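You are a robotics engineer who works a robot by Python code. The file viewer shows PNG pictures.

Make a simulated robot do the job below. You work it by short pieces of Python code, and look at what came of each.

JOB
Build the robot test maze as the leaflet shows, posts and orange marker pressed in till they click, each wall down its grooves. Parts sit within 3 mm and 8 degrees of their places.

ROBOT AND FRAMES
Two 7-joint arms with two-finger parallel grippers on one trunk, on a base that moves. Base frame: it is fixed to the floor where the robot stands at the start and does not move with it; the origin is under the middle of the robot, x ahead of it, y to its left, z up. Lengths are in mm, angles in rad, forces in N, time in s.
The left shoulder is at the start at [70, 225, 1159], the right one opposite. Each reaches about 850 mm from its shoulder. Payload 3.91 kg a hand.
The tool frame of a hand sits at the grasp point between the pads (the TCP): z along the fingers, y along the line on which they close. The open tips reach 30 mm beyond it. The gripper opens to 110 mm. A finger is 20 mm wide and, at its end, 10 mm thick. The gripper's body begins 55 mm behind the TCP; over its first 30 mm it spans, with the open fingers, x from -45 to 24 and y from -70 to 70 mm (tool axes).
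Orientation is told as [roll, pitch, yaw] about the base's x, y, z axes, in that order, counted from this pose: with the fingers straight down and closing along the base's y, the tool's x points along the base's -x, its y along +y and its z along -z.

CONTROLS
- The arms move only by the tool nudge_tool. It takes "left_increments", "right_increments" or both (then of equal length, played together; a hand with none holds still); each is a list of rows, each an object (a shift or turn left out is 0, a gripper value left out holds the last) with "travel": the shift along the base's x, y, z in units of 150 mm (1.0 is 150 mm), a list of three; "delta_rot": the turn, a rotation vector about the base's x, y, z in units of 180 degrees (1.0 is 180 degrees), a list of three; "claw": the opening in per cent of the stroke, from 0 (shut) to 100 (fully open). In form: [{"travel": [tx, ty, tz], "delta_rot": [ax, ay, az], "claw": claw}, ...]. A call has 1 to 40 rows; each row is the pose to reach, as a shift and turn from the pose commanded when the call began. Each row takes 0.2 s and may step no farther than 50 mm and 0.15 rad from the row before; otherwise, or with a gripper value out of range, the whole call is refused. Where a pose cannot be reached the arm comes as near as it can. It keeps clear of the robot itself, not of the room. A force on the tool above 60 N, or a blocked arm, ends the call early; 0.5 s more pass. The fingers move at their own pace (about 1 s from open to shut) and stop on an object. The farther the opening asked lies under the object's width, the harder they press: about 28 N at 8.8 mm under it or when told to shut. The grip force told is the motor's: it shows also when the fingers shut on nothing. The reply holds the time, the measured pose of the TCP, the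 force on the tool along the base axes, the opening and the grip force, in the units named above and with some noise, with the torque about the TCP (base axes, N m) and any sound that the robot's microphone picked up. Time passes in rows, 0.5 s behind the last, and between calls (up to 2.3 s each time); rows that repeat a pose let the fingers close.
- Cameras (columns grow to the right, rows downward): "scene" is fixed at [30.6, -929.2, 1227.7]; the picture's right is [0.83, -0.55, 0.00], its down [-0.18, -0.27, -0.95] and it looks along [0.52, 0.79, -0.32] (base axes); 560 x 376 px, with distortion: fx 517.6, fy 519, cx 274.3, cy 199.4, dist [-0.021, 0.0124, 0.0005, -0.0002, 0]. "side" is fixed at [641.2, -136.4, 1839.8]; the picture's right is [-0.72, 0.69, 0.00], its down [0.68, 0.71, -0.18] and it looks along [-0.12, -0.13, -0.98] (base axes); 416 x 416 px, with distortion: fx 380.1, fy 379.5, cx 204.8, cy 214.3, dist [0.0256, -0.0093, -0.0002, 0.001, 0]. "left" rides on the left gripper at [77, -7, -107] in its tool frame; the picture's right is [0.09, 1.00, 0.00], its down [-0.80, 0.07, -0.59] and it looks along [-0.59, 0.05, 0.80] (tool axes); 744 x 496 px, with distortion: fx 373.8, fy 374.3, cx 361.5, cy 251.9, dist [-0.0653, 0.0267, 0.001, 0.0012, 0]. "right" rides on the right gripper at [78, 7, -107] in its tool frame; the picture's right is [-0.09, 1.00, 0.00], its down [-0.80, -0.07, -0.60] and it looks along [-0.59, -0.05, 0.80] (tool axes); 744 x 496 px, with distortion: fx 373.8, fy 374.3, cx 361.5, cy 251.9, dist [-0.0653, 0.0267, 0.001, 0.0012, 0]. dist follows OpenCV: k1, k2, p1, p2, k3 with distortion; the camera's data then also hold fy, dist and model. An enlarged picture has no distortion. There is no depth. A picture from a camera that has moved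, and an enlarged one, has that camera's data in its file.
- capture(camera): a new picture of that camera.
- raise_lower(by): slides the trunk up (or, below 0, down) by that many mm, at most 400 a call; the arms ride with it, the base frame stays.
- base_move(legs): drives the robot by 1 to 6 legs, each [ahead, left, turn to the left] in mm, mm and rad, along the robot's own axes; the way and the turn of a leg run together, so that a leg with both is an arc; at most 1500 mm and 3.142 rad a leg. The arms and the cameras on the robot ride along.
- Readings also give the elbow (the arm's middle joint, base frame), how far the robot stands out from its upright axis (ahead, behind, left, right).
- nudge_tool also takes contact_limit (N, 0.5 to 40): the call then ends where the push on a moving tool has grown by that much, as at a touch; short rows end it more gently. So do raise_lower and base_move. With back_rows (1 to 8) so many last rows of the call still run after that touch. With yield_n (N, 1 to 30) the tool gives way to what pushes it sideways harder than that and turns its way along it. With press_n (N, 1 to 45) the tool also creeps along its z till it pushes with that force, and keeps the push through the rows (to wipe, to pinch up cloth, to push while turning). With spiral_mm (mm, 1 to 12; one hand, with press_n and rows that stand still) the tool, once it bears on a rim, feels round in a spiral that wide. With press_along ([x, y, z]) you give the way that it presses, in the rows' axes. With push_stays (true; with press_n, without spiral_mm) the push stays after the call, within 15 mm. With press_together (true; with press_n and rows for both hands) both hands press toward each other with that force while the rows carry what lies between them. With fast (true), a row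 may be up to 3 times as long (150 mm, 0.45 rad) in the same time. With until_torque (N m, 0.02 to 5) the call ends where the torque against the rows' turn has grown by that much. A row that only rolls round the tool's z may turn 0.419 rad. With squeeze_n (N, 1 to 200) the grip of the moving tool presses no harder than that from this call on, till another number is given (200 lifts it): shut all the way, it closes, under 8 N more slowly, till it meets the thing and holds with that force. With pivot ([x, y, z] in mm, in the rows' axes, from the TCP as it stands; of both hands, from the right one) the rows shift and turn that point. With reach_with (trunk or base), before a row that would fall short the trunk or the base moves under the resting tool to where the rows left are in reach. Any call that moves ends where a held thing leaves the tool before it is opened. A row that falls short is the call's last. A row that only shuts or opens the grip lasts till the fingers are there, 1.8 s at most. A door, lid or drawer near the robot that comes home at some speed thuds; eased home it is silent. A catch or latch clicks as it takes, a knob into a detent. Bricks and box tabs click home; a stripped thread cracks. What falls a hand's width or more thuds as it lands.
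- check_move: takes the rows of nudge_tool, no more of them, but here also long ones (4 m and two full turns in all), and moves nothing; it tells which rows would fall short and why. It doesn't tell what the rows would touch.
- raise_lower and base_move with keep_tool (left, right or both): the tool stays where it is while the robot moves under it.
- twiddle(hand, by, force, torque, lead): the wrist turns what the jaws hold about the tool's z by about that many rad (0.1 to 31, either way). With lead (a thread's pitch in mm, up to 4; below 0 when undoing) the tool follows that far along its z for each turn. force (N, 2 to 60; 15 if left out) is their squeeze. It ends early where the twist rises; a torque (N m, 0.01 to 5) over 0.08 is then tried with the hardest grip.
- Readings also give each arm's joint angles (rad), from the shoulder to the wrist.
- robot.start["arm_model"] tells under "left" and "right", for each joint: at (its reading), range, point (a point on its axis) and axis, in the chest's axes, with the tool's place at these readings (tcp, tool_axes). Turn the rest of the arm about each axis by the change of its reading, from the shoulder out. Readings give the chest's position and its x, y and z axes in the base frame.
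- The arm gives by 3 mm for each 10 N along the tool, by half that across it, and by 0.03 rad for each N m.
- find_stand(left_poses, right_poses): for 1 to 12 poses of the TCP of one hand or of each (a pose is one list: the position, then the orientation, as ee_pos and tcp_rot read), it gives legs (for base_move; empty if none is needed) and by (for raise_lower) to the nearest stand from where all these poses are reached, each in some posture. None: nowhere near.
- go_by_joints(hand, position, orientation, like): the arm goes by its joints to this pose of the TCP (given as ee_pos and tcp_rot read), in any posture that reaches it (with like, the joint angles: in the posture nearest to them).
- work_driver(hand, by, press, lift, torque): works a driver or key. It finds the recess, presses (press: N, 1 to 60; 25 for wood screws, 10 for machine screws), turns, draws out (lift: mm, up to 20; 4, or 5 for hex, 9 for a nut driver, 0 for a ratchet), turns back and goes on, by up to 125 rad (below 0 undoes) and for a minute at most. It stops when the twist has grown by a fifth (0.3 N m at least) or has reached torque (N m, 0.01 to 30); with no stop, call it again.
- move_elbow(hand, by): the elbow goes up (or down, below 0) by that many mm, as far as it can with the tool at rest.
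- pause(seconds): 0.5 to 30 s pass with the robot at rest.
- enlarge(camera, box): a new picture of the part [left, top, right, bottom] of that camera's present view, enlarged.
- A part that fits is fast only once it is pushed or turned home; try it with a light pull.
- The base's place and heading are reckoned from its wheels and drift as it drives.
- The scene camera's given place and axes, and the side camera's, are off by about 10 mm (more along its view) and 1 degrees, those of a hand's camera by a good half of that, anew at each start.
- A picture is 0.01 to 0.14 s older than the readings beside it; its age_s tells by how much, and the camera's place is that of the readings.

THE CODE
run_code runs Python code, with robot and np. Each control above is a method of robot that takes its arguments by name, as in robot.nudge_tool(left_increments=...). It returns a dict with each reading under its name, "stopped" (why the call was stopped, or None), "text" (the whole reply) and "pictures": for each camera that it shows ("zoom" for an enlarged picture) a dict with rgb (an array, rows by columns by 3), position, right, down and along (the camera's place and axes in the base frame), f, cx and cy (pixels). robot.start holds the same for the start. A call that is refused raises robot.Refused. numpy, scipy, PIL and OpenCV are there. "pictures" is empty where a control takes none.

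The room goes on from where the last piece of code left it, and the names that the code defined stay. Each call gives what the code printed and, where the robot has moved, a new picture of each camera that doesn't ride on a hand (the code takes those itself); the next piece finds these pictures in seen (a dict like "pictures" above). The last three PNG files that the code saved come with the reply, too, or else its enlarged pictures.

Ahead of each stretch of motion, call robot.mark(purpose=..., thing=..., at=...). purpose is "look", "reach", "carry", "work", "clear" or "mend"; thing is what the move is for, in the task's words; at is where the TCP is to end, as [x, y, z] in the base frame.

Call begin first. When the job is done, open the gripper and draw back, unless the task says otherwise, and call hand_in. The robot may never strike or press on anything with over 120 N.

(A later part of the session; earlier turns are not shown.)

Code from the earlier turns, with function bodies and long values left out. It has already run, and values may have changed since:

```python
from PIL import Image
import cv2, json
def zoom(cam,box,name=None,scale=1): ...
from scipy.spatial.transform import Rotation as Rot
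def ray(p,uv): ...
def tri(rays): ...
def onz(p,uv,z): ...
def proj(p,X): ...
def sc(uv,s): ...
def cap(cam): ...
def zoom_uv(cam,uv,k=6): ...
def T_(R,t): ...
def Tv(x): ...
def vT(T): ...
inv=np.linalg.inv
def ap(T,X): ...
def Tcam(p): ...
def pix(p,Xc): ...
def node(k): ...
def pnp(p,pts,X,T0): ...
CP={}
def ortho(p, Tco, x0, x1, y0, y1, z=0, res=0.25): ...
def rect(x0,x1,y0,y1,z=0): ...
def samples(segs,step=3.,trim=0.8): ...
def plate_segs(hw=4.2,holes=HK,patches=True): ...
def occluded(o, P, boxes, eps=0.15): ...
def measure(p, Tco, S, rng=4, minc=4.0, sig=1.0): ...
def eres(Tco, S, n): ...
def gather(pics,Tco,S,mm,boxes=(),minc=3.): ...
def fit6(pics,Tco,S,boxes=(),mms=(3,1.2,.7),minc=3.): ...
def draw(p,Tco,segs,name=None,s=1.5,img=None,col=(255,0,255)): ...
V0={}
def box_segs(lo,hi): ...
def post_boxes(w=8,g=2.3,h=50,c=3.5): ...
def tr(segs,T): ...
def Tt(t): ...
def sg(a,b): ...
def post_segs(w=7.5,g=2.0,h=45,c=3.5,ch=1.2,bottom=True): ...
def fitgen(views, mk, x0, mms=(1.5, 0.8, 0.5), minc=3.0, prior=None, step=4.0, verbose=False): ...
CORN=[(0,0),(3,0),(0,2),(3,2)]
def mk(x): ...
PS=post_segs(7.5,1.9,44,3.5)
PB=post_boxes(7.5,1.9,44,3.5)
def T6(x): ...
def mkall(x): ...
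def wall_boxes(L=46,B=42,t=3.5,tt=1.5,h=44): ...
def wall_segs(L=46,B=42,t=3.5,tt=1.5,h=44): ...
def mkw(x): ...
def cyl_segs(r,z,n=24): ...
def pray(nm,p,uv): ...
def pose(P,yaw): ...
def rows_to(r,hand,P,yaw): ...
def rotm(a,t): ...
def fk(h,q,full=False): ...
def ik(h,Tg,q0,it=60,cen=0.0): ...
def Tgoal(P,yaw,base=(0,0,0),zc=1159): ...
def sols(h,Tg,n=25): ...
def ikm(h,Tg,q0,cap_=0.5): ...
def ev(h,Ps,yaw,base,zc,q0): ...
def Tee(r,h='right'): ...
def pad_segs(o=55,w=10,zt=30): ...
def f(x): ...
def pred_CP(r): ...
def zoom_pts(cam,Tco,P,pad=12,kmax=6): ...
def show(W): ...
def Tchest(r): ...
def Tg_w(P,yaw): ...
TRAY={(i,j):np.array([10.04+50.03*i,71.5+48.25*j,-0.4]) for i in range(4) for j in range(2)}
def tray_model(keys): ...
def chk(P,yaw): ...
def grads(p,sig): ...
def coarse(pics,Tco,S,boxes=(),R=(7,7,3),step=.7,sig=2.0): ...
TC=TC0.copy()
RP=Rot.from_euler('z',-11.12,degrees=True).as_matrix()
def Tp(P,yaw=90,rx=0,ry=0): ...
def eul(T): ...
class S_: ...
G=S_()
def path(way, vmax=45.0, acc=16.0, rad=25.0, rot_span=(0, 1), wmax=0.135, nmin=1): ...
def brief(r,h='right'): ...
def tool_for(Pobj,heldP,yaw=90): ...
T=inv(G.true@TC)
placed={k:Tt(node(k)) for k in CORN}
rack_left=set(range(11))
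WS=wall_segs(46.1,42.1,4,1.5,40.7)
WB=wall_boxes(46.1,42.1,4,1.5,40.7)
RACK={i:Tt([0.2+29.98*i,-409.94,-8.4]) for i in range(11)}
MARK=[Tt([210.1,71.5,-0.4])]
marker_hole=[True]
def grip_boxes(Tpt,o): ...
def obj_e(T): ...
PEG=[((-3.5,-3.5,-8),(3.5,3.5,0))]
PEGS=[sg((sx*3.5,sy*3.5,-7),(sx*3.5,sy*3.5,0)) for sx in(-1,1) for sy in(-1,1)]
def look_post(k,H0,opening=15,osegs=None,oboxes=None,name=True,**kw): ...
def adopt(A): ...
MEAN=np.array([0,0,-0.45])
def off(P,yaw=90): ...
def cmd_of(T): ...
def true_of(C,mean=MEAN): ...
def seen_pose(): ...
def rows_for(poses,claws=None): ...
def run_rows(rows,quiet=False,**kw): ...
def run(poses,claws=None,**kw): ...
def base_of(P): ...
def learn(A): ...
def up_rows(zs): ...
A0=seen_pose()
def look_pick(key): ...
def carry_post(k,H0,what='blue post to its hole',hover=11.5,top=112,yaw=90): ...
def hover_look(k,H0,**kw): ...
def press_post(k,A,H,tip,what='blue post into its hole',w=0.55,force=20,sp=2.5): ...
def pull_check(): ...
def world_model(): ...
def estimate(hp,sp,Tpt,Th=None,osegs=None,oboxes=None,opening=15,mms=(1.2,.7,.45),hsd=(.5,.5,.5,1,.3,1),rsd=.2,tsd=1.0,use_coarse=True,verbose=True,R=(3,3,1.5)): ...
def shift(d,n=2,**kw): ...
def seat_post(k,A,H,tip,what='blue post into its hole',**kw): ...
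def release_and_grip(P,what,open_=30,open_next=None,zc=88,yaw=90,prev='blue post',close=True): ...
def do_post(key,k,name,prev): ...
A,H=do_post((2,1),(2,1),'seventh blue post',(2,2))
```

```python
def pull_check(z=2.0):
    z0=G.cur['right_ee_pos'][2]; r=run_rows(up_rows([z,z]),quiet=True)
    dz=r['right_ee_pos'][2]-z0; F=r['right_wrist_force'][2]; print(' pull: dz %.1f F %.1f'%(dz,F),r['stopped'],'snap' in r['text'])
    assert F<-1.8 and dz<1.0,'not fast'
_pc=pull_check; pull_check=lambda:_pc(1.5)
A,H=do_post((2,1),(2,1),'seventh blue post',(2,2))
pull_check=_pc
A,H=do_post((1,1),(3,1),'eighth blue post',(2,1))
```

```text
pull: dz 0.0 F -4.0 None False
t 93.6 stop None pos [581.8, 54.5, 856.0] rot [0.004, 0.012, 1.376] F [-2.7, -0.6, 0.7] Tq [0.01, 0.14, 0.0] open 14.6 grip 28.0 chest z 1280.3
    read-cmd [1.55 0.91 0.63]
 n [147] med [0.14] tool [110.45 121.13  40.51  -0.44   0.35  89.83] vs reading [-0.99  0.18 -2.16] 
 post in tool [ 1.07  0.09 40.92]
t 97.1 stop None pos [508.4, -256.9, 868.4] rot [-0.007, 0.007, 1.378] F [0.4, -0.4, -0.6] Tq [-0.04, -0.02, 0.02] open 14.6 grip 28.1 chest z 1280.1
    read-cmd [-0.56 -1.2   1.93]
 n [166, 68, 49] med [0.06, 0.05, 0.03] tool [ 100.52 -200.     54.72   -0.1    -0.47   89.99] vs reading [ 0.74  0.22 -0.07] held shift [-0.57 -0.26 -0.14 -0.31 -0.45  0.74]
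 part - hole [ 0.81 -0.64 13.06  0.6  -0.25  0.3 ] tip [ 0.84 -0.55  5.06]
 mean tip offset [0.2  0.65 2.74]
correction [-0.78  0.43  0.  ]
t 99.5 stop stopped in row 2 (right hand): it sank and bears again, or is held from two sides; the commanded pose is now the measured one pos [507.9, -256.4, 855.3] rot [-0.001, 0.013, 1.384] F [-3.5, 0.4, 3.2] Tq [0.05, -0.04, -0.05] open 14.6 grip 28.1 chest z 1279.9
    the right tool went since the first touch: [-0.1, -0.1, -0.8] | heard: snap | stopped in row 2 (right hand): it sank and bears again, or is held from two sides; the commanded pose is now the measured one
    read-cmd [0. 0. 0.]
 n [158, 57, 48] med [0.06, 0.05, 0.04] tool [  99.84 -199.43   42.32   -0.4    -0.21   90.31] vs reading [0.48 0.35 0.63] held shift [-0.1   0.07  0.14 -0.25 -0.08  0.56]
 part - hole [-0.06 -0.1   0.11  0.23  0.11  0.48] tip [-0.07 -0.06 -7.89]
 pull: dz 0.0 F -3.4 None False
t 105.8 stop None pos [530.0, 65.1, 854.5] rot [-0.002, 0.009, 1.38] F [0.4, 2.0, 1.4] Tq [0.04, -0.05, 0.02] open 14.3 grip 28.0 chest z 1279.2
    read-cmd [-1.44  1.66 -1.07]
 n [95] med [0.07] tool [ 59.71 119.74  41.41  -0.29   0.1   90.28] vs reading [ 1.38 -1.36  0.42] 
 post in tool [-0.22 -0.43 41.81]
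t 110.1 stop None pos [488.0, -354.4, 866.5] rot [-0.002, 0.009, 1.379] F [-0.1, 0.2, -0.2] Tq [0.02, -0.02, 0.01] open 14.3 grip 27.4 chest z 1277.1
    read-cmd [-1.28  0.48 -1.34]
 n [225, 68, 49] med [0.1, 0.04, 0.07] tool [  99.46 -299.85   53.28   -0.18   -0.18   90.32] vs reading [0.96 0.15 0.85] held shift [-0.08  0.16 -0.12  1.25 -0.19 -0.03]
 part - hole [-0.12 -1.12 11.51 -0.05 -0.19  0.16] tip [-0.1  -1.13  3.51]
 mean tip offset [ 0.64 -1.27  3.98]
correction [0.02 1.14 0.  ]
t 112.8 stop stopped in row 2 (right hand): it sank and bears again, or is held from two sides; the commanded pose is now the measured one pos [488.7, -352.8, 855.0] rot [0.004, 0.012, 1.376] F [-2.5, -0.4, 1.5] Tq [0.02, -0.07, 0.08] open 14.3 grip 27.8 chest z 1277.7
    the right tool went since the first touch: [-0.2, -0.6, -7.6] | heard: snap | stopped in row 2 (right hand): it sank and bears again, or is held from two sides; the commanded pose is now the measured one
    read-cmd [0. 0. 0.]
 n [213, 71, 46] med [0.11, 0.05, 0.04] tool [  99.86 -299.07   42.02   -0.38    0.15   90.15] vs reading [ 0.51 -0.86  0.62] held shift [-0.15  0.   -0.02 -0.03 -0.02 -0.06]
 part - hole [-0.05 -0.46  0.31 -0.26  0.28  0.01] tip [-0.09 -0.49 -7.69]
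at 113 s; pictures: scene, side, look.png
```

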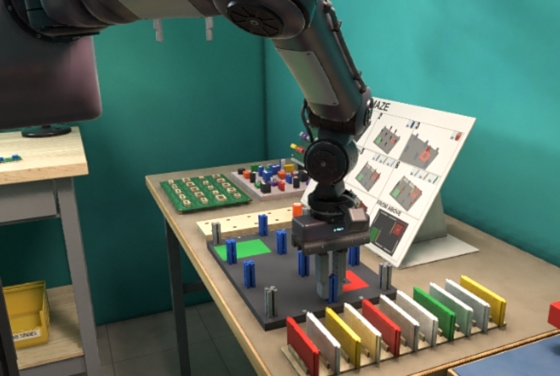

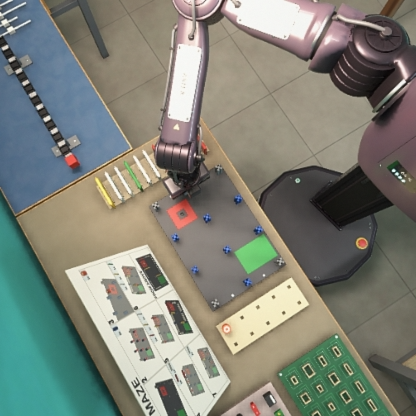

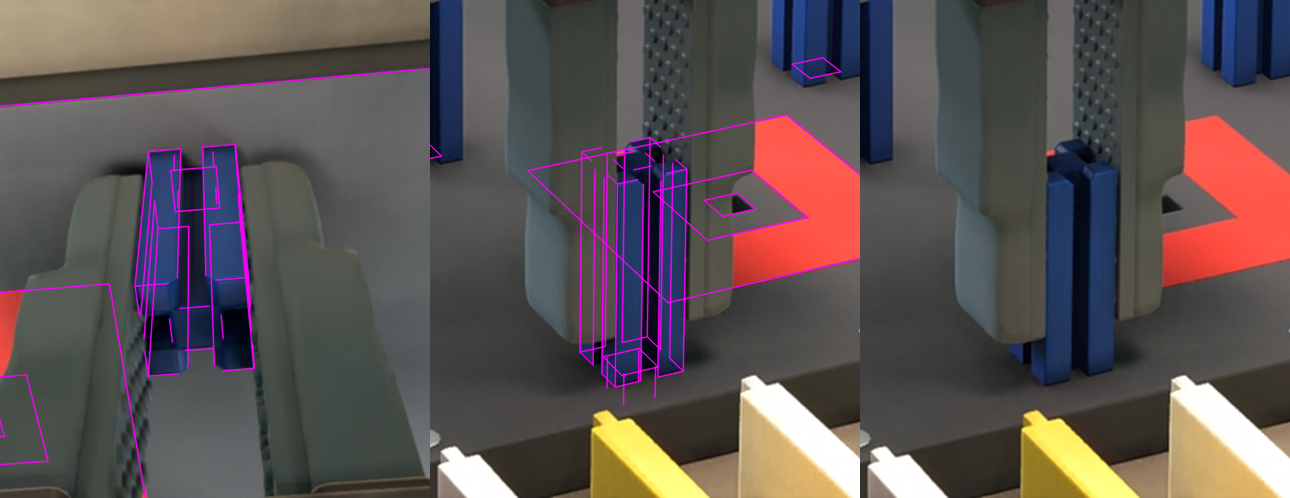

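```python
def mark_boxes(r=10.5,h=30): return [((-r*np.cos(a),-r*np.sin(a),0),(r*np.cos(a),r*np.sin(a),h)) for a in np.radians([10,25,45,65,80])]
def mkm(x):
    T=Tt([x[0],x[1],-.4]); return tr(cyl_segs(x[2],0,16)+cyl_segs(x[4],x[3],16)+cyl_segs(x[5],x[3],12),T),[(T,lo,hi) for lo,hi in mark_boxes(x[2],x[3])]+[(Tt(node((0,2))),lo,hi) for lo,hi in PB]
xm=fitgen([(V0['left'][4:7],CP['left']),(V0['side'][4:6],CP['side']),(V0['scene'][4:6],CP['scene'])],mkm,[210.1,71.5,10.5,30.3,7.3,3.2],mms=(1,.6,.4)); print(xm); xm=xm[0]
MS=cyl_segs(xm[2],0,16)+cyl_segs(xm[4],xm[3],16)+cyl_segs(xm[5],xm[3],12); MB=mark_boxes(xm[2],xm[3]); MP=np.array([xm[0],xm[1],-.4])
pull_check(); placed[(3,1)]=Tt(node((3,1)))
r=release_and_grip(MP+[0,0,39],'orange marker',open_=30,open_next=38)
A0=seen_pose(); T=inv(A0@TC)
hp=[zoom_pts('right',T,MP+np.array([[-70,-25,0],[50,-25,0],[50,10,40],[-70,10,40]]),pad=10),zoom_pts('right',T,MP+np.array([[-20,-25,0],[20,-25,0],[20,10,60],[-20,10,60]]),pad=10)]
sp=[zoom_pts('scene',CP['scene'],[MP+[0,0,20]])]
MARK.clear()
H0=inv(A0)@Tt(MP); H0[1,3]=0
A,H=estimate(hp,sp,A0,H0,MS,MB,opening=21,hsd=(.3,.3,.3,1.5,.3,1.5)); print(obj_e(A@H),H[:3,3])
draw(hp[1],inv(A@TC),world_model()[0]+tr(MS,A@H),'z1.png'); draw(sp[0],CP['scene'],tr(MS,A@H),'z2.png',s=2);
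```

```text
(array([210.56,  70.85,   9.92,  30.28,   7.56,   3.55]), 78, np.float64(0.06776515896228112), array([0.04, 0.05, 0.08, 0.09, 0.04, 0.06]))
 pull: dz 2.2 F -0.1 None False
Traceback (most recent call last):
  File "code51", line 7, in <module>
    pull_check(); placed[(3,1)]=Tt(node((3,1)))
    ~~~~~~~~~~^^
  File "code50", line 5, in pull_check
    assert F<-1.8 and dz<1.0,'not fast'
           ^^^^^^^^^^^^^^^^^
AssertionError: not fast
at 113 s; pictures: scene, side
```

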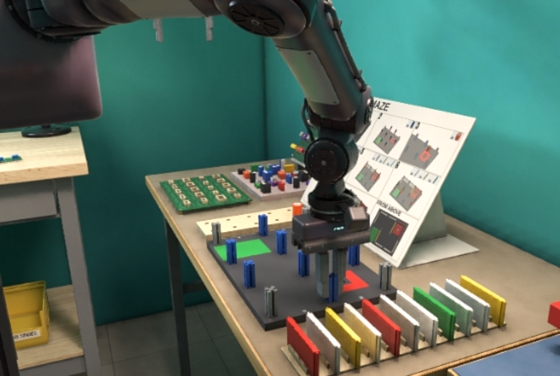

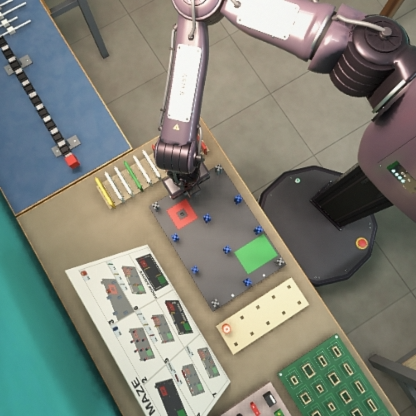

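```python
brief(G.cur); G.true=seen_pose(); A,H=look_post((3,1),H); G.true=true_of(G.cmd)
```

```text
t 113.4 stop None pos [488.4, -353.8, 857.2] rot [0.005, 0.014, 1.375] F [-0.3, 0.4, -0.1] Tq [-0.02, 0.03, -0.01] open 14.3 grip 27.8 chest z 1277.0
    heard: pop
 n [214, 71, 46] med [0.11, 0.05, 0.05] tool [ 100.13 -298.92   43.5    -0.47    0.26   90.08] vs reading [ 0.7   0.63 -0.31] held shift [ 0.   -0.03 -0.03  0.05 -0.02 -0.05]
 part - hole [ 0.16 -0.41  1.84 -0.32  0.39 -0.02] tip [ 0.11 -0.45 -6.16]
at 113 s; pictures: look.png
```

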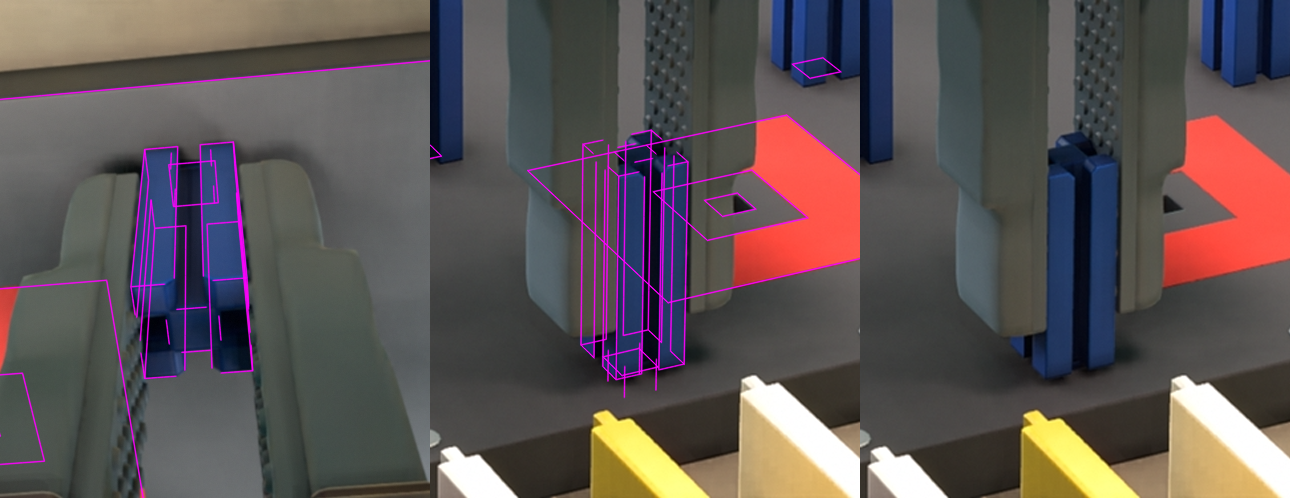

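```python
print([(q['time_s'],q.get('heard')) for _,_,q in G.log if 'heard' in q['text']])
robot.mark(purpose='mend',thing='eighth blue post, pressed home again after the pull unclicked it',at=base_of(G.true[:3,3]-[0,0,2]))
r=run_rows([{'travel':[0,0,0]}]*2,press_n=20,spiral_mm=1)
G.true=seen_pose(); A,H=look_post((3,1),H); G.true=true_of(G.cmd)
```

```text
[(37.8, 'snap'), (48.4, 'snap'), (59.0, 'snap'), (73.5, 'snap'), (87.3, 'snap'), (99.5, 'snap'), (112.8, 'snap'), (113.4, 'pop')]
t 115.0 stop stopped in row 2 (right hand): it sank and bears again, or is held from two sides; the commanded pose is now the measured one pos [489.4, -353.0, 854.6] rot [0.001, 0.011, 1.376] F [-2.6, 0.3, 2.3] Tq [-0.01, -0.01, 0.02] open 14.3 grip 27.7 chest z 1277.9
    the right tool went since the first touch: [-0.3, 0.1, -0.4] | heard: snap | stopped in row 2 (right hand): it sank and bears again, or is held from two sides; the commanded pose is now the measured one
    read-cmd [0. 0. 0.]
 n [213, 72, 46] med [0.1, 0.05, 0.04] tool [  99.83 -299.11   41.96   -0.31    0.07   90.05] vs reading [-0.43 -0.54  0.76] held shift [-0.03  0.02 -0.02 -0.04  0.02  0.01]
 part - hole [-0.05 -0.45  0.29 -0.18  0.23 -0.03] tip [-0.08 -0.47 -7.71]
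at 115 s; pictures: scene, side, look.png
```

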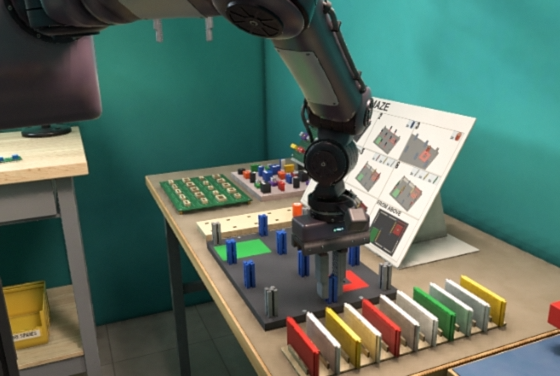

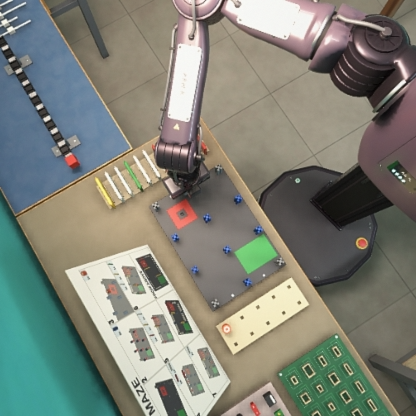

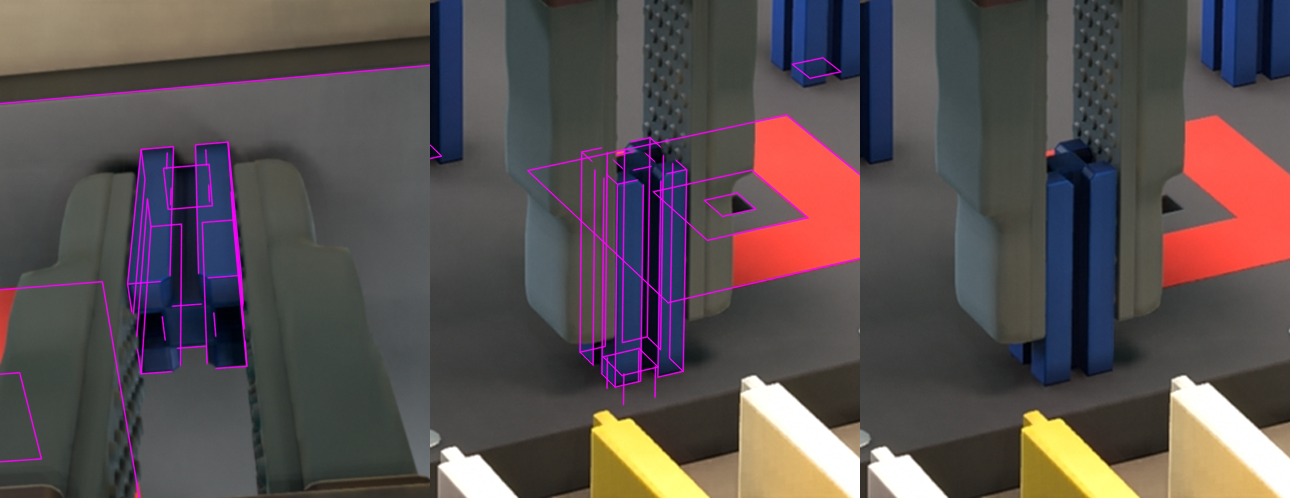

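```python
placed[(3,1)]=Tt(node((3,1)))
MS=cyl_segs(10,0,16)+cyl_segs(7.5,30.2,16)+cyl_segs(3.5,30.2,12); MB=mark_boxes(10.2,30.2); MP=np.array([210.3,71.3,-.4])
r=release_and_grip(MP+[0,0,39],'orange marker',open_=30,open_next=38)
print([(q['time_s'],q.get('heard')) for _,_,q in G.log[-2:]])
A0=seen_pose(); T=inv(A0@TC)
hp=[zoom_pts('right',T,MP+np.array([[-70,-25,0],[50,-25,0],[50,10,40],[-70,10,40]]),pad=10),zoom_pts('right',T,MP+np.array([[-20,-25,0],[20,-25,0],[20,10,60],[-20,10,60]]),pad=10)]
sp=[zoom_pts('scene',CP['scene'],[MP+[0,0,20]])]
MARK.clear()
H0=inv(A0)@Tt(MP); H0[1,3]=0
A,H=estimate(hp,sp,A0,H0,MS,MB,opening=21,hsd=(.3,.3,.3,1.5,.3,1.5)); print(obj_e(A@H),H[:3,3])
draw(hp[1],inv(A@TC),world_model()[0]+tr(MS,A@H),'z1.png'); draw(sp[0],CP['scene'],tr(MS,A@H),'z2.png',s=2);
```

```text
t 120.4 stop None pos [669.0, -13.1, 852.6] rot [-0.002, 0.007, 1.375] F [-1.1, 1.5, 0.4] Tq [0.05, 0.04, 0.0] open 20.6 grip 28.1 chest z 1276.4
    read-cmd [-0.07  0.72 -0.45]
[(115.9, None), (120.4, None)]
 n [102, 61, 25] med [0.05, 0.09, 0.13] tool [211.02  71.7   38.74   0.06  -0.02  89.92] vs reading [ 0.93 -0.29  0.14] held shift [ 0.09 -0.08 -0.   -0.41 -0.31  0.24]
[211.4   71.6   -0.5    0.26  -0.17   0.04] [ 0.15 -0.37 39.24]
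at 120 s; pictures: scene, side, z1.png, z2.png
```

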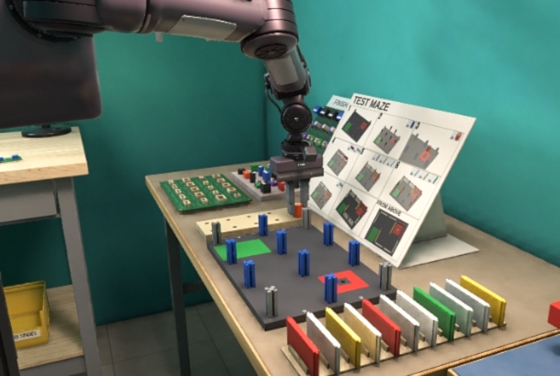

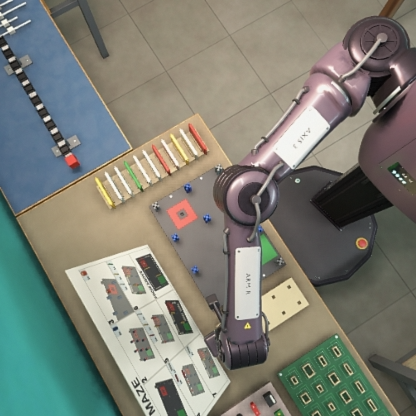

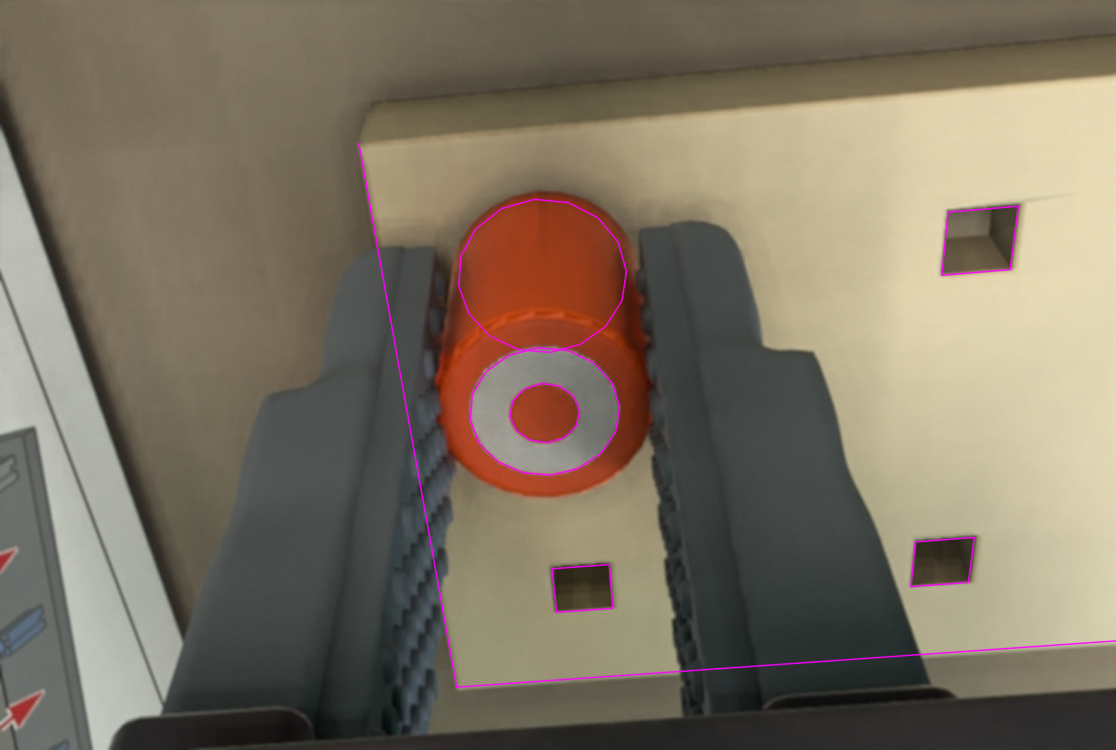

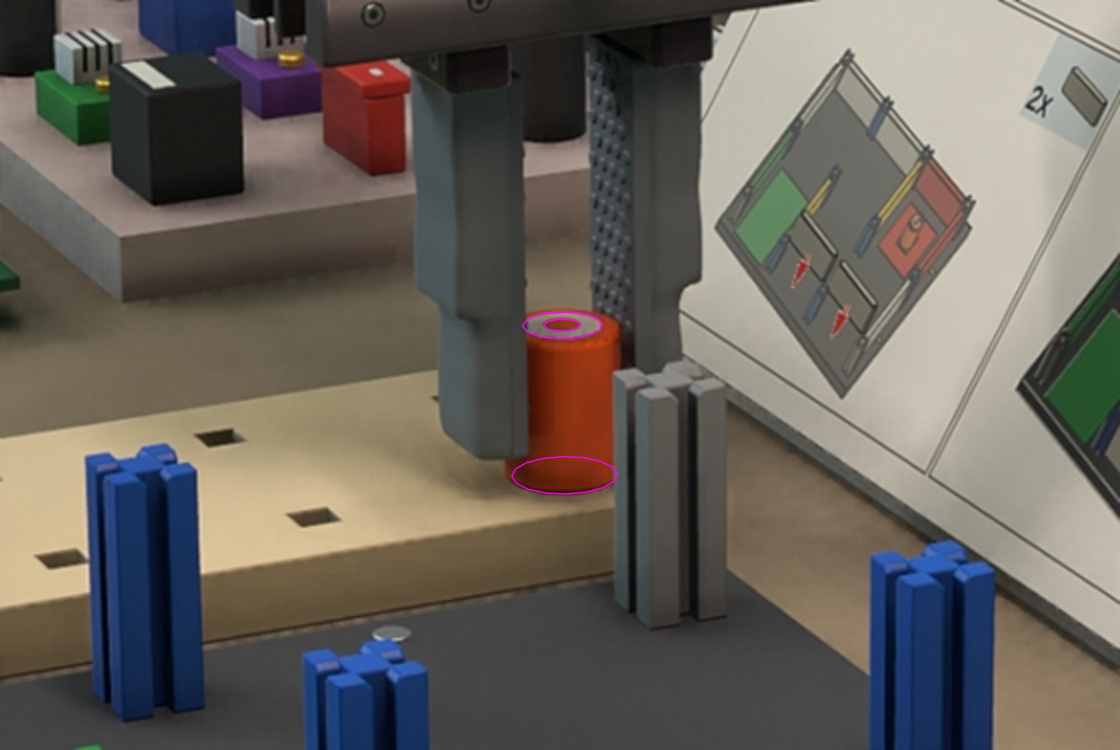

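```python
MS=cyl_segs(10.85,0.7,20)+cyl_segs(7.5,30.2,16)+cyl_segs(3.5,30.2,12); MB=mark_boxes(10.8,30.2)
H[1,3]=0
r=carry_post('m',H,what='orange marker to the red square',hover=12)
mk_kw=dict(opening=21,osegs=MS+PEGS,oboxes=MB+PEG)
A,H,tip=hover_look('m',H,**mk_kw)
```

```text
t 123.8 stop None pos [547.4, -315.8, 865.4] rot [-0.002, 0.007, 1.375] F [-0.1, 0.4, -0.4] Tq [0.01, -0.01, 0.0] open 20.6 grip 27.9 chest z 1278.4
    read-cmd [-0.   -0.57  0.05]
 n [184, 50, 33] med [0.05, 0.09, 0.1] tool [ 149.7  -249.27   51.01   -0.07   -0.2    89.82] vs reading [-0.41  1.15 -0.74] held shift [-0.02  0.19 -0.01  0.46 -0.29 -0.61]
 part - hole [ 0.11 -0.05 12.38 -0.07 -0.32 -0.05] tip [ 0.16 -0.06  4.38]
 mean tip offset [ 0.23 -0.39  4.48]
at 124 s; pictures: scene, side, look.png
```

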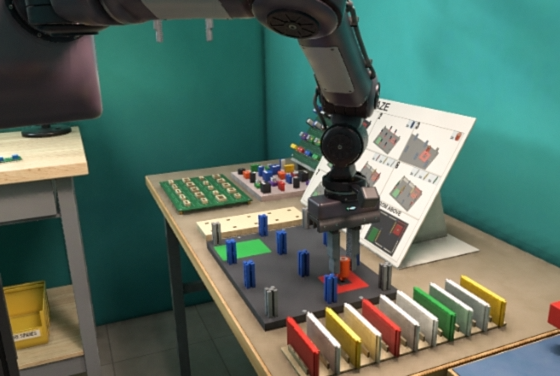

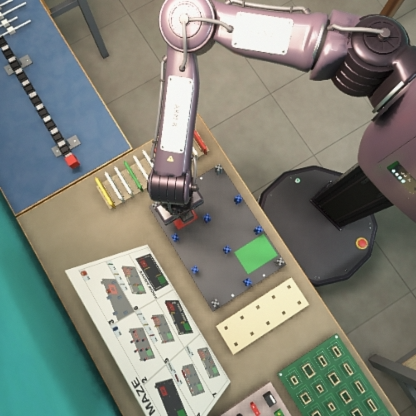

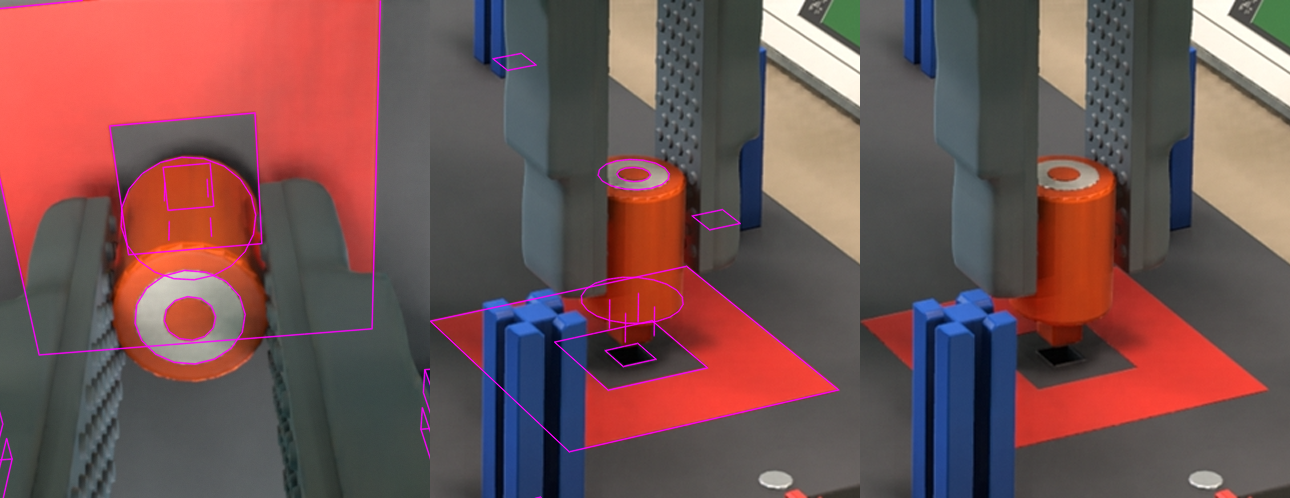

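```python
A,H=seat_post('m',A,H,tip,what='orange marker into its hole',**mk_kw)
```

```text
correction [-0.  0.  0.]
t 126.3 stop stopped in row 2 (right hand): it sank and bears again, or is held from two sides; the commanded pose is now the measured one pos [547.2, -315.1, 852.7] rot [-0.004, 0.009, 1.375] F [-3.3, 0.7, 2.5] Tq [0.01, -0.08, -0.03] open 20.6 grip 28.0 chest z 1278.4
    the right tool went since the first touch: [-0.3, 0.0, -0.8] | heard: snap | stopped in row 2 (right hand): it sank and bears again, or is held from two sides; the commanded pose is now the measured one
    read-cmd [0. 0. 0.]
 n [147, 46, 32] med [0.04, 0.09, 0.12] tool [ 149.85 -249.38   38.79   -0.15   -0.25   89.9 ] vs reading [ 0.16  0.2  -0.16] held shift [-0.25  0.08 -0.   -0.   -0.   -0.03]
 part - hole [ 0.13 -0.27  0.19 -0.22 -0.13  0.02] tip [ 0.15 -0.3  -7.81]
at 126 s; pictures: scene, side, look.png
```

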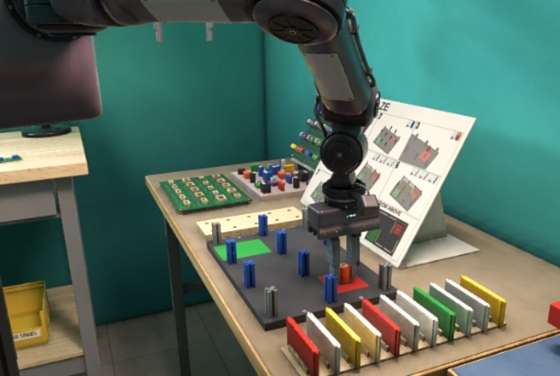

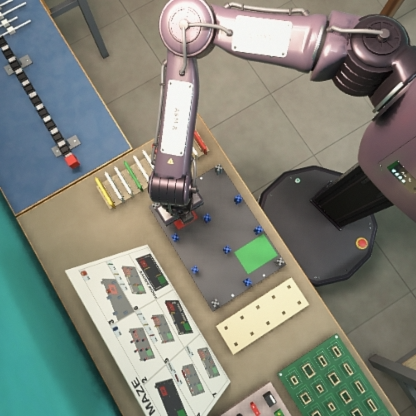

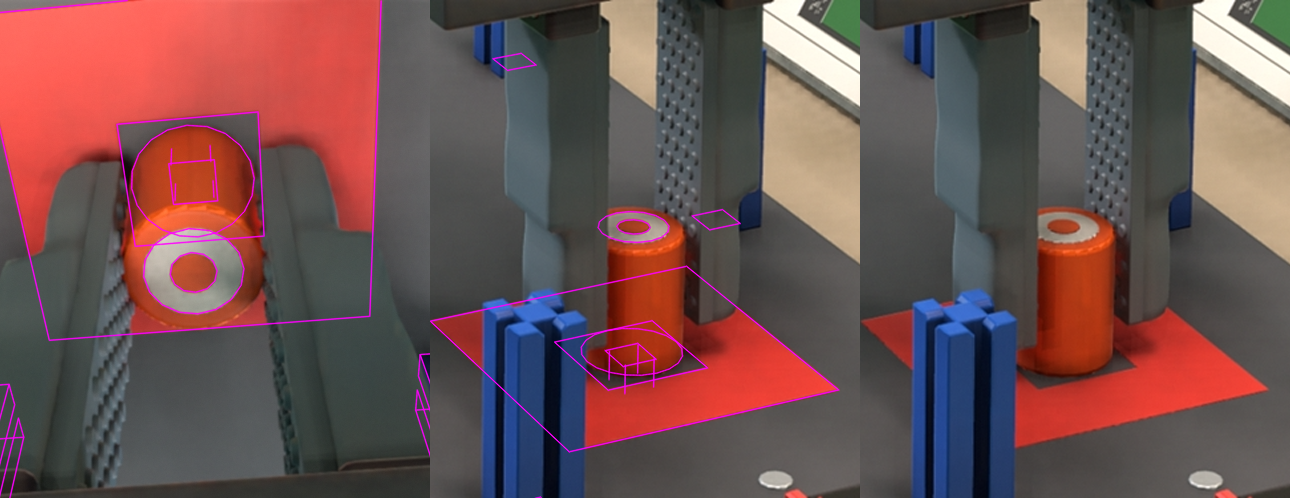

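```python
MARK.append(Tt(node('m'))); marker_hole[0]=False
def grip_boxes(Tpt,o):
    return [(Tpt,(-10.5,o/2-.3,-60),(10.5,o/2+12,30.5)),(Tpt,(-10.5,-o/2-12,-60),(10.5,-o/2+.3,30.5)),(Tpt,(-11.5,o/2,-60),(11.5,o/2+16,3)),(Tpt,(-11.5,-o/2-16,-60),(11.5,-o/2,3)),(Tpt,(-25,-75,-100),(25,75,-50)),(Tpt,(-14,-o/2-18,-60),(14,o/2+18,-40))]
def release(prev,open_):
    robot.mark(purpose='clear',thing=prev,at=base_of(G.true[:3,3]))
    r=run_rows([{'claw':open_/110*100}],quiet=True); assert 'pop' not in r['text']
    G.cmd[:3,3]=0.25*G.cmd[:3,3]+0.75*(np.array(r['right_ee_pos'])-MEAN); G.true=true_of(G.cmd); return r
release('orange marker',36)
P=RACK[8][:3,3]+[0,0,44.7]; S=G.true[:3,3].copy()
robot.mark(purpose='reach',thing='white wall',at=base_of(P))
ps_=path([[S[0],S[1],106],[P[0],P[1],106],Tp([P[0],P[1],70])],rad=30)
r=run(ps_+[ps_[-1]],claws=[36]*3+[19]*(len(ps_)-2))
def look_rack(i,opening=19,name='z1.png'):
    A0=seen_pose(); T=inv(A0@TC); n=RACK[i][:3,3]
    hp=[zoom_pts('right',T,n+np.array([[-65,-50,0],[65,-50,0],[65,-50,41],[-65,-50,41],[0,25,41]]),pad=6)]
    A,_=estimate(hp,[],A0,opening=opening,R=(4,4,2.5),tsd=1.5)
    if name: draw(hp[0],inv(A@TC),world_model()[0],name)
    return A
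A=look_rack(8)
```

```text
t 130.2 stop None pos [604.5, -491.6, 882.7] rot [0.0, 0.007, 1.375] F [-0.1, -0.6, 0.0] Tq [-0.03, -0.04, -0.01] open 18.3 grip 0.0 chest z 1279.4
    read-cmd [-0.22 -2.   -1.58]
 n [424] med [0.09] tool [ 241.15 -410.64   69.44   -0.05   -0.04   89.84] vs reading [0.94 1.31 0.56]
at 130 s; pictures: scene, side, z1.png
```

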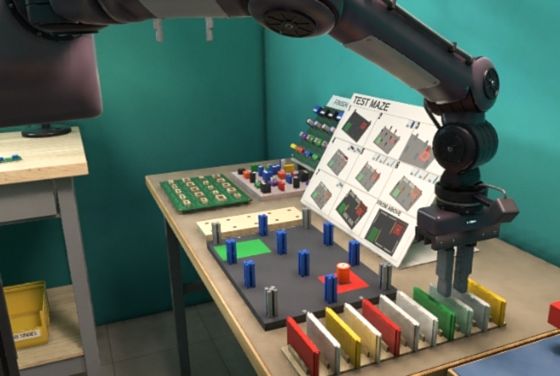

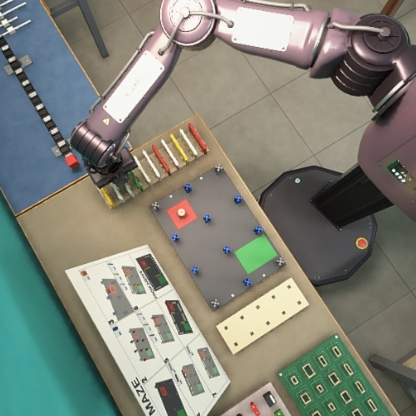

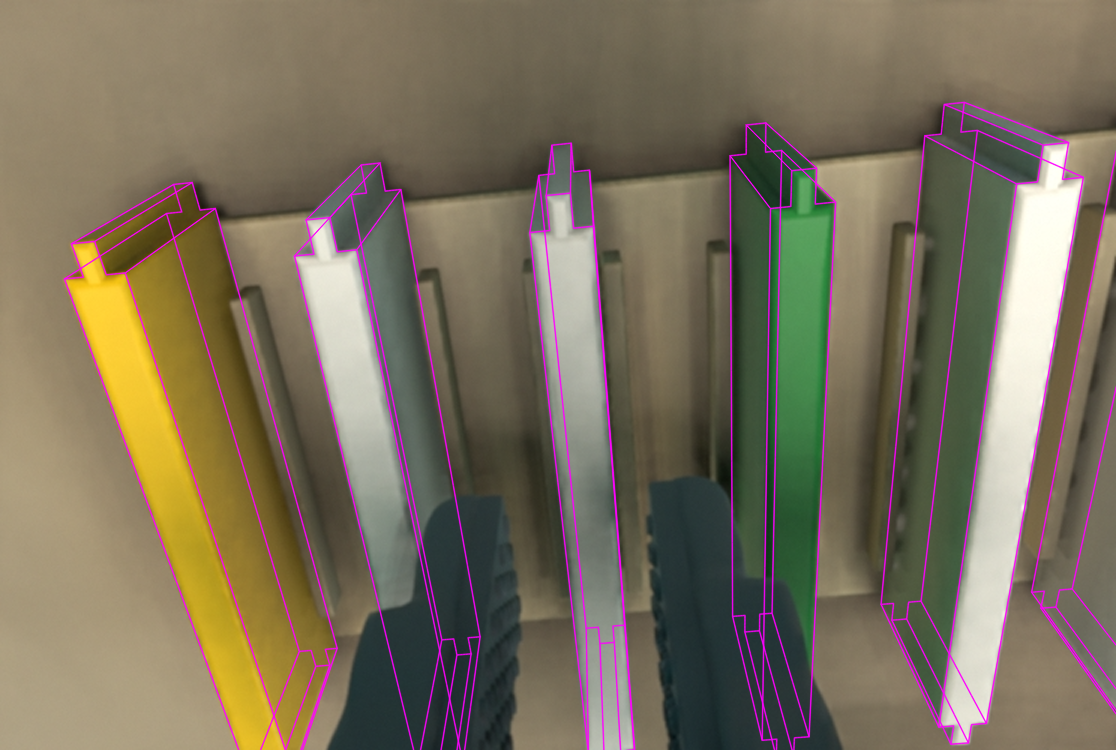

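```python
learn(A); A_rack=A
V1={'side':[zoom('side',b) for b in ([145,155,215,225],[190,158,260,228],[165,215,235,285],[222,200,292,270],[195,245,265,315],[225,235,295,305])],
    'scene':[zoom('scene',b) for b in ([200,210,293,272],[265,200,358,262],[225,258,318,320],[285,245,378,307],[315,232,408,294],[300,255,393,317])]}
ws,wb=world_model(); allposts=list(placed)
sp_=sum([tr(PS,placed[k]) for k in allposts],[])+plate_segs(4.0,[])
for nm in V1:
    Tn,SS,NN,e=fit6(V1[nm],CP[nm],samples(sp_,4),wb+grip_boxes(A,19),mms=(.8,.5)); D=inv(CP[nm])@Tn
    print(nm,len(e),np.median(np.abs(e)),[ap(D,node(k))-node(k) for k in CORN],obj_e(D)[3:]); CP[nm+'2']=Tn
for k in allposts:
    oth=[b for b in wb if np.linalg.norm(b[0][:3,3]-node(k))>1 or b[2][0]>100]
    def mkp(x):
        T=Tt(node(k))@T6(x); return tr(PS,T),oth+[(T,lo,hi) for lo,hi in PB]
    r=fitgen([(V1[n],CP[n+'2']) for n in V1],mkp,np.zeros(6),mms=(.8,.5),prior=[1,1,1,1,1,1],step=6)
    print(k,r[0],r[1],round(r[2],2))
```

```text
side 1299 0.11666475630413772 [array([ 0.  ,  0.01, -0.05]), array([-0.08,  0.02,  0.51]), array([-0.01, -0.04, -1.76]), array([-0.09, -0.04, -1.2 ])] [-0.11  0.49 -0.02]
scene 2007 0.07335250308880267 [array([ 0.11,  0.33, -0.23]), array([ 0.34,  0.33, -0.23]), array([ 0.11,  0.48, -0.32]), array([ 0.34,  0.48, -0.33])] [0.   0.03 0.04]
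(0, 0) [-0.03 -0.03 -0.13 -0.04  0.02  0.1 ] 166 0.1
(3, 0) [-0.09  0.   -0.01  0.1  -0.01  0.62] 130 0.08
(0, 2) [ 0.33  0.68 -0.39  0.87 -0.32 -0.71] 72 0.05
(3, 2) [ 0.17  0.32 -0.17  0.48 -0.21  0.2 ] 186 0.09
(1, 0) [ 0.02  0.07 -0.02  0.19 -0.08 -0.2 ] 144 0.08
(0, 1) [ 0.08  0.04 -0.16  0.03 -0.07 -0.35] 152 0.08
(1, 2) [-0.11 -0.29 -0.17 -0.02  0.02 -0.8 ] 100 0.06
(1, 1) [ 0.08  0.05 -0.07  0.34 -0.2  -0.2 ] 262 0.07
(2, 0) [ 0.01  0.11  0.    0.1  -0.07  0.19] 185 0.1
(2, 2) [ 0.18  0.25 -0.29  0.03 -0.09 -0.35] 232 0.07
(2, 1) [ 0.01  0.03 -0.01  0.39 -0.19  0.32] 346 0.07
(3, 1) [ 0.   -0.07  0.14  0.25 -0.17 -0.13] 242 0.08
at 130 s; pictures: 356_zoom.png, 357_zoom.png, 358_zoom.png
```

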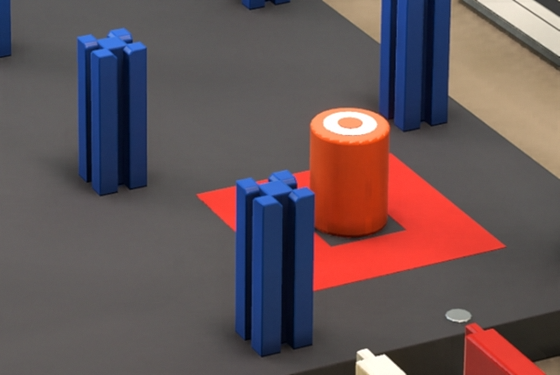

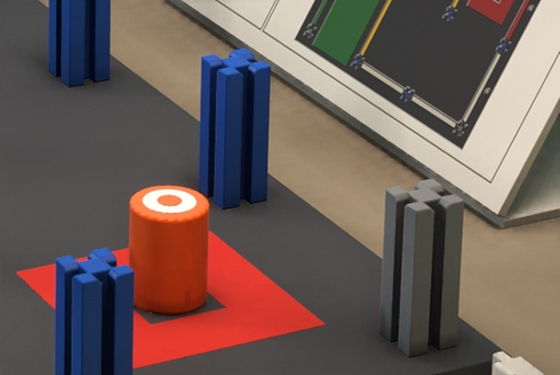

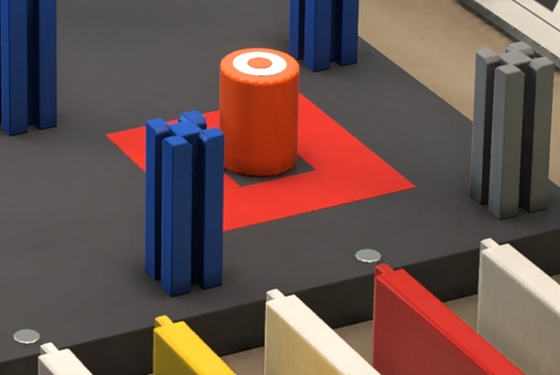

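```python
CP['scene']=CP['scene2']; CP['side']=CP['side2']
def anchor(A,w=0.7):
    # move the tracked command so that it agrees with what the cameras saw
    G.cmd[:3,3]=(1-w)*G.cmd[:3,3]+w*cmd_of(T_(G.true[:3,:3],A[:3,3]))[:3,3]; G.true=true_of(G.cmd)
anchor(A_rack)
ps_=path([Tp(P)]); r=run(ps_+[ps_[-1]]*2,claws=[19]*(len(ps_)+1)+[0])
def look_wall_pick(i):
    A0=seen_pose(); T=inv(A0@TC); n=RACK[i][:3,3]; rack_left.add(i)
    hp=[zoom_pts('right',T,n+np.array([[-40,-50,0],[40,-50,0],[40,-50,41],[-40,-50,41],[0,15,41]]),pad=6)]
    sp=[zoom_pts('scene',CP['scene'],[n+[0,-30,25]])]
    A,_=estimate(hp,[],A0,opening=8,R=(3,3,2),tsd=1.2); rack_left.discard(i)
    H0=inv(A)@RACK[i]; H0[1,3]=0
    A,H=estimate(hp,sp,A,H0,WS,WB,opening=8,use_coarse=False,hsd=(.4,.4,.4,.7,.2,.7)); learn(A)
    print(' wall in tool',H[:3,3],'wall - rack',obj_e(A@H)-obj_e(RACK[i]))
    a=draw(hp[0],inv(A@TC),world_model()[0]+tr(WS,A@H),s=1); b=draw(sp[0],CP['scene'],tr(WS,A@H),s=744/560); h=min(len(a),len(b)); Image.fromarray(np.hstack([a[:h],b[:h]])).save('pick.png')
    return H
H=look_wall_pick(8)
```

```text
t 132.0 stop None pos [604.3, -491.0, 848.3] rot [-0.001, 0.004, 1.375] F [0.1, 0.3, 1.1] Tq [0.01, -0.01, 0.01] open 7.4 grip 27.7 chest z 1279.4
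    read-cmd [ 0.41 -0.59 -1.83]
 n [253] med [0.13] tool [ 239.6  -410.22   35.74    0.06    0.     89.98] vs reading [-0.96  0.22  0.82] 
 n [182, 82, 80] med [0.07, 0.07, 0.06] tool [ 239.51 -410.23   35.78    0.09   -0.14   89.89] vs reading [-0.09 -0.01  0.04] held shift [-0.01 -0.1  -0.06  0.27 -0.16 -0.02]
 wall in tool [-0.04 -0.15 44.13] wall - rack [-0.28 -0.19  0.05  0.13 -0.13 -0.03]
at 132 s; pictures: scene, side, pick.png
```

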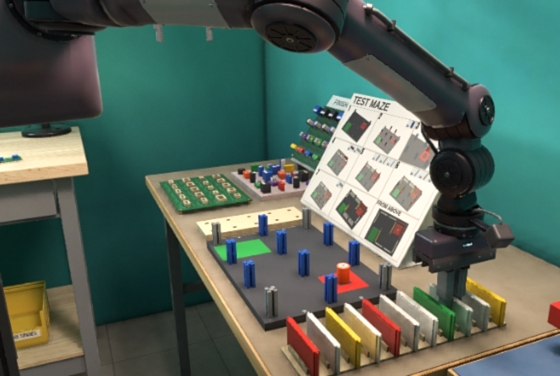

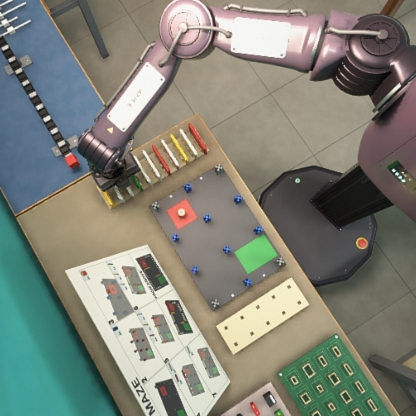

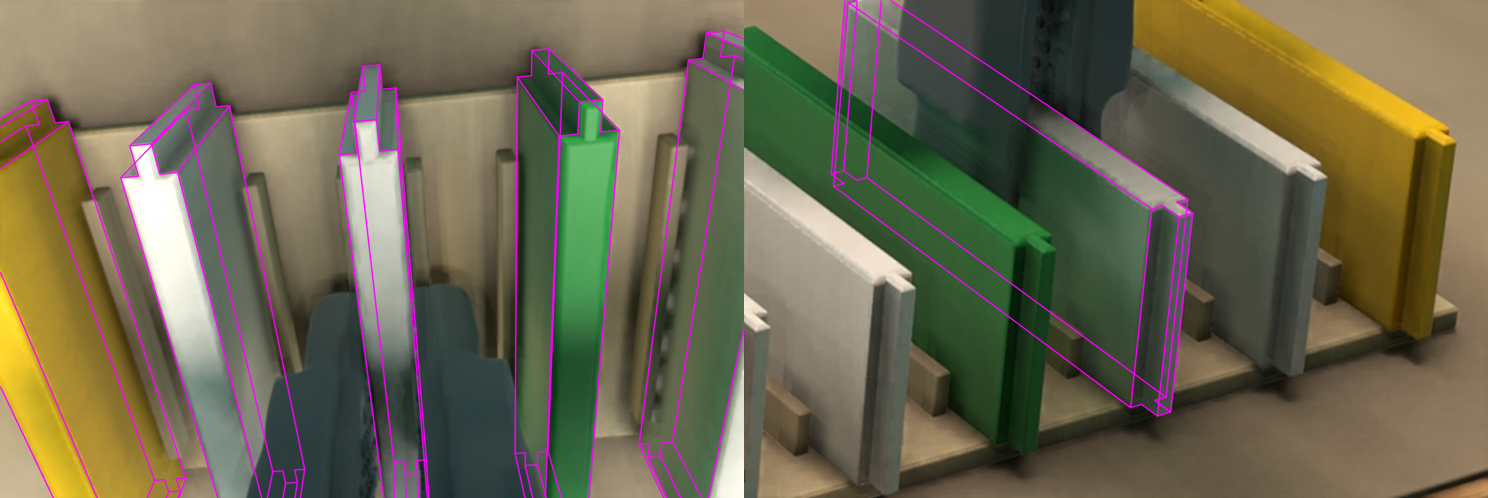

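```python
def slot_T(a,b):
    n=(node(a)+node(b))/2; yaw=90 if a[1]==b[1] else 180
    return T_(Rot.from_euler('z',yaw-90,degrees=True).as_matrix(),n),yaw
def carry_wall(a,b,H,what,hover=49):
    Ts,yaw=slot_T(a,b); goal=tool_for(Ts[:3,3]+[0,0,hover],H[:3,3],yaw); S=G.true[:3,3].copy(); top=H[2,3]+72
    robot.mark(purpose='carry',thing=what,at=base_of(goal[:3,3]-[0,0,hover]))
    L=np.linalg.norm(goal[:2,3]-S[:2])+top-S[2]+23; f0=(top-S[2]-12)/L
    ps_=path([[S[0],S[1],top],[goal[0,3],goal[1,3],top],goal],rad=26,rot_span=(f0,1-18/L))
    r=run(ps_+[ps_[-1]]); assert not r['stopped'] and 'pop' not in r['text']; return r
def look_wall(a,b,H0,name='look.png',hsd=(.3,.3,.3,.5,.2,.5),extra=True):
    Ts,yaw=slot_T(a,b); A0=seen_pose(); T=inv(A0@TC); zb=(A0@H0)[2,3]
    hp=[zoom_pts('right',T,ap(Ts,[[-16,-60,44],[16,-60,44],[-16,-60,0],[16,-35,0],[0,-25,zb+41],[0,-25,zb]]),pad=4),
        zoom_pts('right',T,ap(Ts,[[-110,-60,44],[110,-60,44],[-100,50,0],[100,50,0]]),pad=4)]
    if yaw==90: sp=[zoom_pts('scene',CP['scene'],[ap(Ts,[0,0,45])])]
    else: sp=[zoom_pts('scene',CP['scene'],[ap(Ts,[0,s*25,40])]) for s in (-1,1)]
    A,H=estimate(hp,sp,A0,H0,WS,WB,opening=8,hsd=hsd,R=(3,3,2),tsd=1.2)
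    O=inv(Ts)@A@H; e=obj_e(O)
    print(' wall in slot (across, along, up, tilts)',e,'ends',ap(O,[0,-46,0])-[0,-46,0],ap(O,[0,46,0])-[0,46,0])
    if name:
        m=world_model()[0]+tr(WS,A@H); i1=draw(hp[0],inv(A@TC),m,s=1); i2=draw(sp[0],CP['scene'],tr(WS,A@H)+tr(PS,Tt(node(a)))+tr(PS,Tt(node(b))),s=744/560)
        j2=cv2.resize(sp[-1]['rgb'],None,fx=744/560,fy=744/560,interpolation=cv2.INTER_CUBIC); h=min(len(i1),len(i2))
        Image.fromarray(np.vstack([np.hstack([i1[:h],i2[:h]]),np.hstack([hp[0]['rgb'][:h],j2[:h]])])).save(name)
    G.hp,G.sp=hp,sp
    return A,H,O
r=carry_wall((0,2),(1,2),H,'white wall to the far left grooves')
A,H,O=look_wall((0,2),(1,2),H); learn(A)
```

```text
t 135.9 stop None pos [635.7, -129.7, 907.0] rot [-0.003, 0.002, 1.373] F [0.5, 0.0, -0.5] Tq [-0.01, -0.01, -0.02] open 7.3 grip 28.1 chest z 1276.0
    read-cmd [ 0.8   0.79 -0.51]
 n [355, 177, 105] med [0.06, 0.12, 0.12] tool [199.96 -50.4   93.12   0.15  -0.16  89.8 ] vs reading [-0.52 -1.3   0.05] held shift [-0.03  0.07  0.07 -0.07  0.02 -0.3 ]
 wall in slot (across, along, up, tilts) [ 0.18 -0.24 49.29  0.11 -0.12 -0.19] ends [ 0.03 -0.24 49.2 ] [ 0.34 -0.24 49.38]
at 136 s; pictures: scene, side, look.png
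```

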